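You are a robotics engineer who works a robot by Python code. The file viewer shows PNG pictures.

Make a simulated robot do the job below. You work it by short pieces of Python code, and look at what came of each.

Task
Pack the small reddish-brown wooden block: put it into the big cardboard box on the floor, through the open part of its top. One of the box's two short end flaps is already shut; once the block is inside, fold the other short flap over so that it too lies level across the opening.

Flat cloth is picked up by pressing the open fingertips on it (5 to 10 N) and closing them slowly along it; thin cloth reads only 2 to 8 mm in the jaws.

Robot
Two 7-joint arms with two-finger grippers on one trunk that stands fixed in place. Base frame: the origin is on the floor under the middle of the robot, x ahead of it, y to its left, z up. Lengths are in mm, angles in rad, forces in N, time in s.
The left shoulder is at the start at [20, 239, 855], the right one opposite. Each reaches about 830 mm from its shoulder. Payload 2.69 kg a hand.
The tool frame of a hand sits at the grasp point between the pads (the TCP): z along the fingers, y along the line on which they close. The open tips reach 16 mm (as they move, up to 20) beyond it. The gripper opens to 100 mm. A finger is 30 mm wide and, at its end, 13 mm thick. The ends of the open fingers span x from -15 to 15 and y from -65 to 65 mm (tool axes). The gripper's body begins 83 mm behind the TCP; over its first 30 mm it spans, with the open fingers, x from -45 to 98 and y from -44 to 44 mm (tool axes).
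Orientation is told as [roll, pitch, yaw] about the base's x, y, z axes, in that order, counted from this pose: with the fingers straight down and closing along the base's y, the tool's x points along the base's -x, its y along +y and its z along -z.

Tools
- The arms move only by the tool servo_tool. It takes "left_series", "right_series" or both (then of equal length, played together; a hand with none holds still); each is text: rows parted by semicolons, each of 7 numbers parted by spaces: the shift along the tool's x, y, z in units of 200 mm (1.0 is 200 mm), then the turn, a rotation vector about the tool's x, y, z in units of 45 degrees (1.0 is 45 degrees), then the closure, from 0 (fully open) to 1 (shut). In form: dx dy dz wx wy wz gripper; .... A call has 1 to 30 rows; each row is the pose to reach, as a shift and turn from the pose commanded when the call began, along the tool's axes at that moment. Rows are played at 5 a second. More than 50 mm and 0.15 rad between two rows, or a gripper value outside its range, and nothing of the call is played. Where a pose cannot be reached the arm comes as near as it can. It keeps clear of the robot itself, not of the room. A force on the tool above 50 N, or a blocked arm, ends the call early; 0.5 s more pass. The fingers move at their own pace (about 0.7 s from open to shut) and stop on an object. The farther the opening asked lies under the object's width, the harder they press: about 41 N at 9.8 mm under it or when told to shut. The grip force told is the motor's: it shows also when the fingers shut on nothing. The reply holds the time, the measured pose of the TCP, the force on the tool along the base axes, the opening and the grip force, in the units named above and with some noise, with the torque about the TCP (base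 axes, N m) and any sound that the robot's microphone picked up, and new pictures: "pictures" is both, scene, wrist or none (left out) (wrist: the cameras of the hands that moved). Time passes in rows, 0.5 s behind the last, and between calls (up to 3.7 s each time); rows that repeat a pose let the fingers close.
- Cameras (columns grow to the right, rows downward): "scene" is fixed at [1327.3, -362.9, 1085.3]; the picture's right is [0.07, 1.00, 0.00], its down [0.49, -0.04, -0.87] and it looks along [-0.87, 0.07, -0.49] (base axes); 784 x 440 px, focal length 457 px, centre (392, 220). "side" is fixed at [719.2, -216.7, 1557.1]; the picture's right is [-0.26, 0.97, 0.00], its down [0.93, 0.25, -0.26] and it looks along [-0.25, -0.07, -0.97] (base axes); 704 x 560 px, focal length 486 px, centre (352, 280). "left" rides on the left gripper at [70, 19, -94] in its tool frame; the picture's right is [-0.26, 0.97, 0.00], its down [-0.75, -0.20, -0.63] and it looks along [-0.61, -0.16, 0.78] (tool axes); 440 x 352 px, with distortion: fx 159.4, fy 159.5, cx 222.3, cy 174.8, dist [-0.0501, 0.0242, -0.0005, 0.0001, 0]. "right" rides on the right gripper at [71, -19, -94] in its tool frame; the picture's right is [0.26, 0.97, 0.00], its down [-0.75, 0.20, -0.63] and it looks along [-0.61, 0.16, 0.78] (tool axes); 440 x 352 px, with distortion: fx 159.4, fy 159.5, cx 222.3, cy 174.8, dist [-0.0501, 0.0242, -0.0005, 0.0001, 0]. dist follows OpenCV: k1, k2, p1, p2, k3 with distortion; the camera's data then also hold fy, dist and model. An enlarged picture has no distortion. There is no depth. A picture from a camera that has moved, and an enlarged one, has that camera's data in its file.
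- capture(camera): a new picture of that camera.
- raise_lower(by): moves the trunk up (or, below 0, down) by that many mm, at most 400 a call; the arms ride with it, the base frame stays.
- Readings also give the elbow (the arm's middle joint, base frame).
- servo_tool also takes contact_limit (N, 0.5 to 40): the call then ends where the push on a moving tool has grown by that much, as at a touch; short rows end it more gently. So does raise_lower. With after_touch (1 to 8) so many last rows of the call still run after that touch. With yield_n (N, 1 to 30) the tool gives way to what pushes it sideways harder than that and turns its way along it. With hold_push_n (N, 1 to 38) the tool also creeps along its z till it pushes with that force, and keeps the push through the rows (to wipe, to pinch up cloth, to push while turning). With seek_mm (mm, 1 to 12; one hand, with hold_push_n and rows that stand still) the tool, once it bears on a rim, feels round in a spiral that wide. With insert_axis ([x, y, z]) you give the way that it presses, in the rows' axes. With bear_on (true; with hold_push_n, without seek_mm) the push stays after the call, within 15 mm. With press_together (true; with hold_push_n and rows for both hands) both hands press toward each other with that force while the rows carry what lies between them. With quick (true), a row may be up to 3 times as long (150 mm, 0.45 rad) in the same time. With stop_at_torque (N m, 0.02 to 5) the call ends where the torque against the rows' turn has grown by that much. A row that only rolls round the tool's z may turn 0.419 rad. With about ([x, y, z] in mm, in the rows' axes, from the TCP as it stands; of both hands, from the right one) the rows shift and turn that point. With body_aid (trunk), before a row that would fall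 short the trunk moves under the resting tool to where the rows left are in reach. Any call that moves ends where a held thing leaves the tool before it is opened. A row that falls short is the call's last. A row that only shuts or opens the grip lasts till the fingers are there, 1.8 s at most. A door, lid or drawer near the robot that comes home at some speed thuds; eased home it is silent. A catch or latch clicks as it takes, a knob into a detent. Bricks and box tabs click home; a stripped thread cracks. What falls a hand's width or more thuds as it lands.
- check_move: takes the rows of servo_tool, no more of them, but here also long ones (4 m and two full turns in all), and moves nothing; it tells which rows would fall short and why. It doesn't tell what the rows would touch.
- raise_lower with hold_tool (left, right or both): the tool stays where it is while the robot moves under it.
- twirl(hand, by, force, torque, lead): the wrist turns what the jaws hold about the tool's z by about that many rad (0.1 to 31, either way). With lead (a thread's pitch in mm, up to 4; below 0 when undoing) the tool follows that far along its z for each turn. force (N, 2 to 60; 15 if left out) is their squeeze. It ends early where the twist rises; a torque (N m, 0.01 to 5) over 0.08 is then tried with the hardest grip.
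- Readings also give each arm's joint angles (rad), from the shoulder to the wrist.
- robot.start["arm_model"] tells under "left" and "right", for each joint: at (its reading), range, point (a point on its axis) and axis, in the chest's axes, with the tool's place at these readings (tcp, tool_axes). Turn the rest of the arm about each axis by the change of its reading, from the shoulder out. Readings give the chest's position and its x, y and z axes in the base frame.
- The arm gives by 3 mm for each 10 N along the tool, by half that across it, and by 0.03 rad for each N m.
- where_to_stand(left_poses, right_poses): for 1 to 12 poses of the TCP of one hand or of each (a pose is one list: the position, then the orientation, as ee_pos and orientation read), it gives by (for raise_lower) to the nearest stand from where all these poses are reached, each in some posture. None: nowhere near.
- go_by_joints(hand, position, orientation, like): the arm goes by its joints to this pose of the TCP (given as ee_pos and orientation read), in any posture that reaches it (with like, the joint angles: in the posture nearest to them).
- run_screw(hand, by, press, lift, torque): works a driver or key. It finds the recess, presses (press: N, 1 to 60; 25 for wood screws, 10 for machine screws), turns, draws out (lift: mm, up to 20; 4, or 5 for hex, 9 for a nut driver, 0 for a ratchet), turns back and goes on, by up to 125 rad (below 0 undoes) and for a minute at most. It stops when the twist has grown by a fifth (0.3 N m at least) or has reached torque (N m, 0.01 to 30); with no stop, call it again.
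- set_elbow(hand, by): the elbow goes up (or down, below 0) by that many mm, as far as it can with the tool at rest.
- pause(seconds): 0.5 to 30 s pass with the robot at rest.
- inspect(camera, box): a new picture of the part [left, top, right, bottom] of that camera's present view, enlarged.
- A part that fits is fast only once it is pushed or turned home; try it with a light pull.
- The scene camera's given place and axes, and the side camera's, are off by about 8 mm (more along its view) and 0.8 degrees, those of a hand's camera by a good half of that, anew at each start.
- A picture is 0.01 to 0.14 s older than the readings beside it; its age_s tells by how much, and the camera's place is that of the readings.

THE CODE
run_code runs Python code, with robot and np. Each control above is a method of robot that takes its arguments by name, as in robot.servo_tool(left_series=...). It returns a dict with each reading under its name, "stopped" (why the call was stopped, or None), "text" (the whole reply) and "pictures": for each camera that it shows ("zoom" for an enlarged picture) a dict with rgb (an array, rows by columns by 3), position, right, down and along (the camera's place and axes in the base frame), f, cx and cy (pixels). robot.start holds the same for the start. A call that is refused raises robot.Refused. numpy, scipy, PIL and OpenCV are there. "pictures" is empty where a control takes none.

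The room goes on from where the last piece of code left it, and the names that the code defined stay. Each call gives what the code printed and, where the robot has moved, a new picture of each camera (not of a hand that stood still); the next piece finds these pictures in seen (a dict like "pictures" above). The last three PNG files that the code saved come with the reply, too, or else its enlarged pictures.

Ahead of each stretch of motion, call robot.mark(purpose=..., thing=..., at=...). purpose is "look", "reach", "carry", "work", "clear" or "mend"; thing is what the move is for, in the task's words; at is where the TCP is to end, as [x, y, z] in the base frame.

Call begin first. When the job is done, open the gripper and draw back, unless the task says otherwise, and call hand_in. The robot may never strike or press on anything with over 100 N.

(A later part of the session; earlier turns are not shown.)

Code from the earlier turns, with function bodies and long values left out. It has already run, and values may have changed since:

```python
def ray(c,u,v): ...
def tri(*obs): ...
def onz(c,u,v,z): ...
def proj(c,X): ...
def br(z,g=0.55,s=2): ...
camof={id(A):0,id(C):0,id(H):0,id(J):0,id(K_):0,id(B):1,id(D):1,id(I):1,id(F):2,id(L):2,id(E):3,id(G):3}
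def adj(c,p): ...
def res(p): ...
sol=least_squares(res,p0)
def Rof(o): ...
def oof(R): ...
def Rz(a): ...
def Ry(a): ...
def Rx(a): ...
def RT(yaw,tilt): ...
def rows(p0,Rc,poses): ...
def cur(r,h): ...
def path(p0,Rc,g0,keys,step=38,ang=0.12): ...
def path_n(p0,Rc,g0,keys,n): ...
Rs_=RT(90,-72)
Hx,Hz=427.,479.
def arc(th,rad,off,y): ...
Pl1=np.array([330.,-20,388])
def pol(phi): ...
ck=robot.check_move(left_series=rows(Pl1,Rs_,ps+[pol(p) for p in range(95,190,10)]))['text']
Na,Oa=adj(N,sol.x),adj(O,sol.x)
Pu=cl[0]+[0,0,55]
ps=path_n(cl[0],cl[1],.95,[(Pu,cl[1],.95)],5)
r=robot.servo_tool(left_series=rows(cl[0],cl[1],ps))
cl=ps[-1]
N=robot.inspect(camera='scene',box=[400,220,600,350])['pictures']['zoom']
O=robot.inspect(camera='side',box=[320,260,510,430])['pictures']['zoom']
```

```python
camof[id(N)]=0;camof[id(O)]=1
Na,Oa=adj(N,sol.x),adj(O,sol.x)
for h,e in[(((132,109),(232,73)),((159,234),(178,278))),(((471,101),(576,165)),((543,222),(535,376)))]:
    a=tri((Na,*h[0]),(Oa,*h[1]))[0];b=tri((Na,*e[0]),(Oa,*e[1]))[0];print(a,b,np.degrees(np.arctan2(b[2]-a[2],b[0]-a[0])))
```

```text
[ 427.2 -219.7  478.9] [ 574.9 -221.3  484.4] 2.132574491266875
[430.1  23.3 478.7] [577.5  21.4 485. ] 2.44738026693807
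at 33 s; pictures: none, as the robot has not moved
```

```python
Pe=np.array([465.,110,700])
ps=path_n(cl[0],cl[1],.95,[(Pe,cl[1],0)],9)
ck=robot.check_move(left_series=rows(cl[0],cl[1],ps))['text'];print(ck)
robot.mark(purpose='clear',thing='open short flap of the cardboard box',at=Pe.tolist())
r=robot.servo_tool(left_series=rows(cl[0],cl[1],ps));print(r['text']);cl=ps[-1]
N=robot.inspect(camera='scene',box=[400,220,600,350])['pictures']['zoom']
O=robot.inspect(camera='side',box=[280,210,530,520])['pictures']['zoom']
```

```text
every row is in reach
time: 35.6
left_ee_pos: [462.6, 111.1, 698.9]
left_orientation: [0.005, 0.27, 1.574]
left_wrist_force: [0.6, 0.4, 0.6]
left_ft_torque: [0.0, -0.02, -0.03]
left_finger_gap: 99.8
left_grasp_force: 0.1
left_joint angles: [2.37, 0.49, 0.862, 1.707, 2.431, 1.079, -0.782]
left_elbow: [240.6, 372.7, 968.0]
right_ee_pos: [489.0, -345.1, 726.3]
right_orientation: [0.003, -0.228, -1.401]
right_wrist_force: [0.5, 0.1, -0.7]
right_ft_torque: [-0.01, 0.03, -0.01]
right_finger_gap: 99.9
right_grasp_force: 0.0
right_joint angles: [2.683, 0.14, -0.038, 1.588, -0.382, -1.035, 1.491]
right_elbow: [190.2, -282.4, 1045.8]
left joints allow a turn about the tool's z of: [2.443, -4.014]
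trunk travel left (down, up): [0.0, 690.0]
chest position: [14.4, -0.5, 773.3]
chest axes: [[0.9999, 0.0, -0.0173], [0.0, 1.0, 0.0], [0.0173, 0.0, 0.9999]]
at 36 s; pictures: scene, left, side, 097_zoom.png, 098_zoom.png
```

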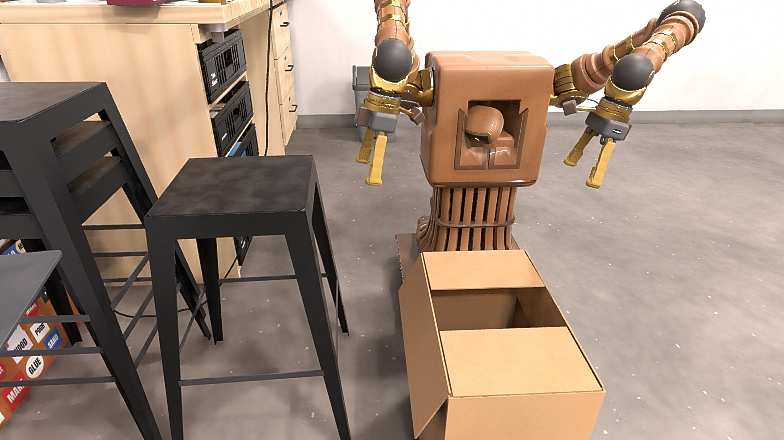

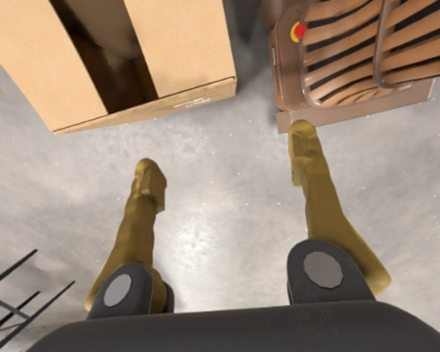

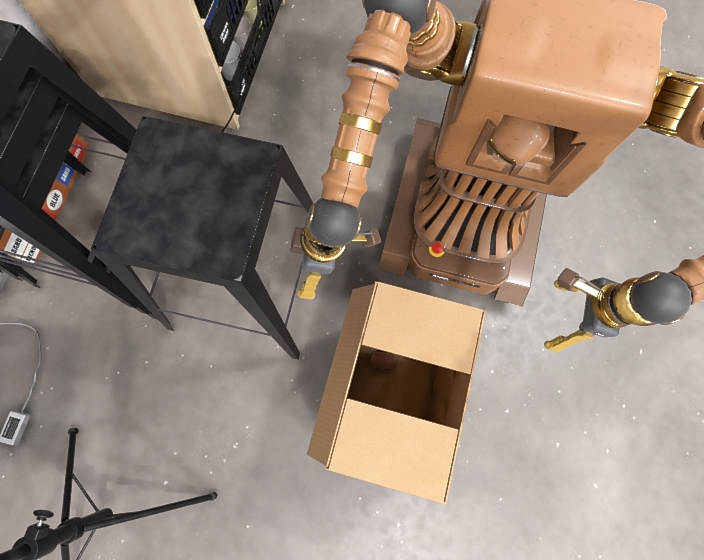

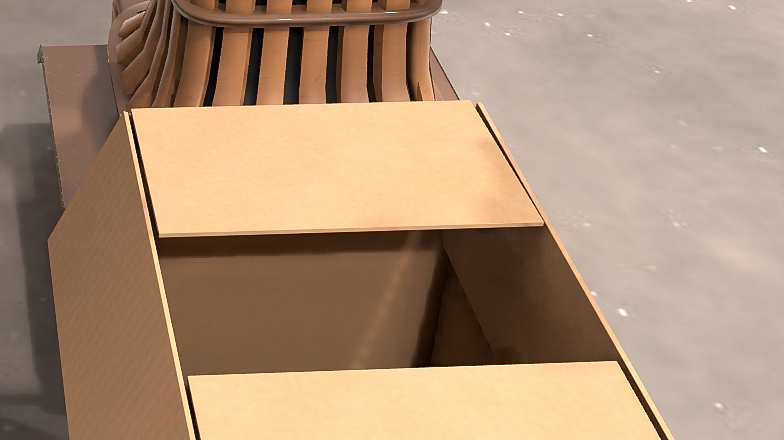

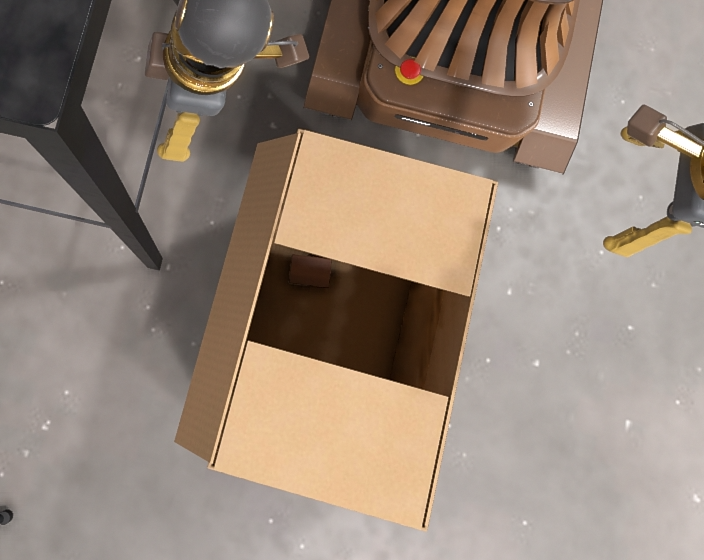

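Request:
hand_in()

```text
Handed in.
```

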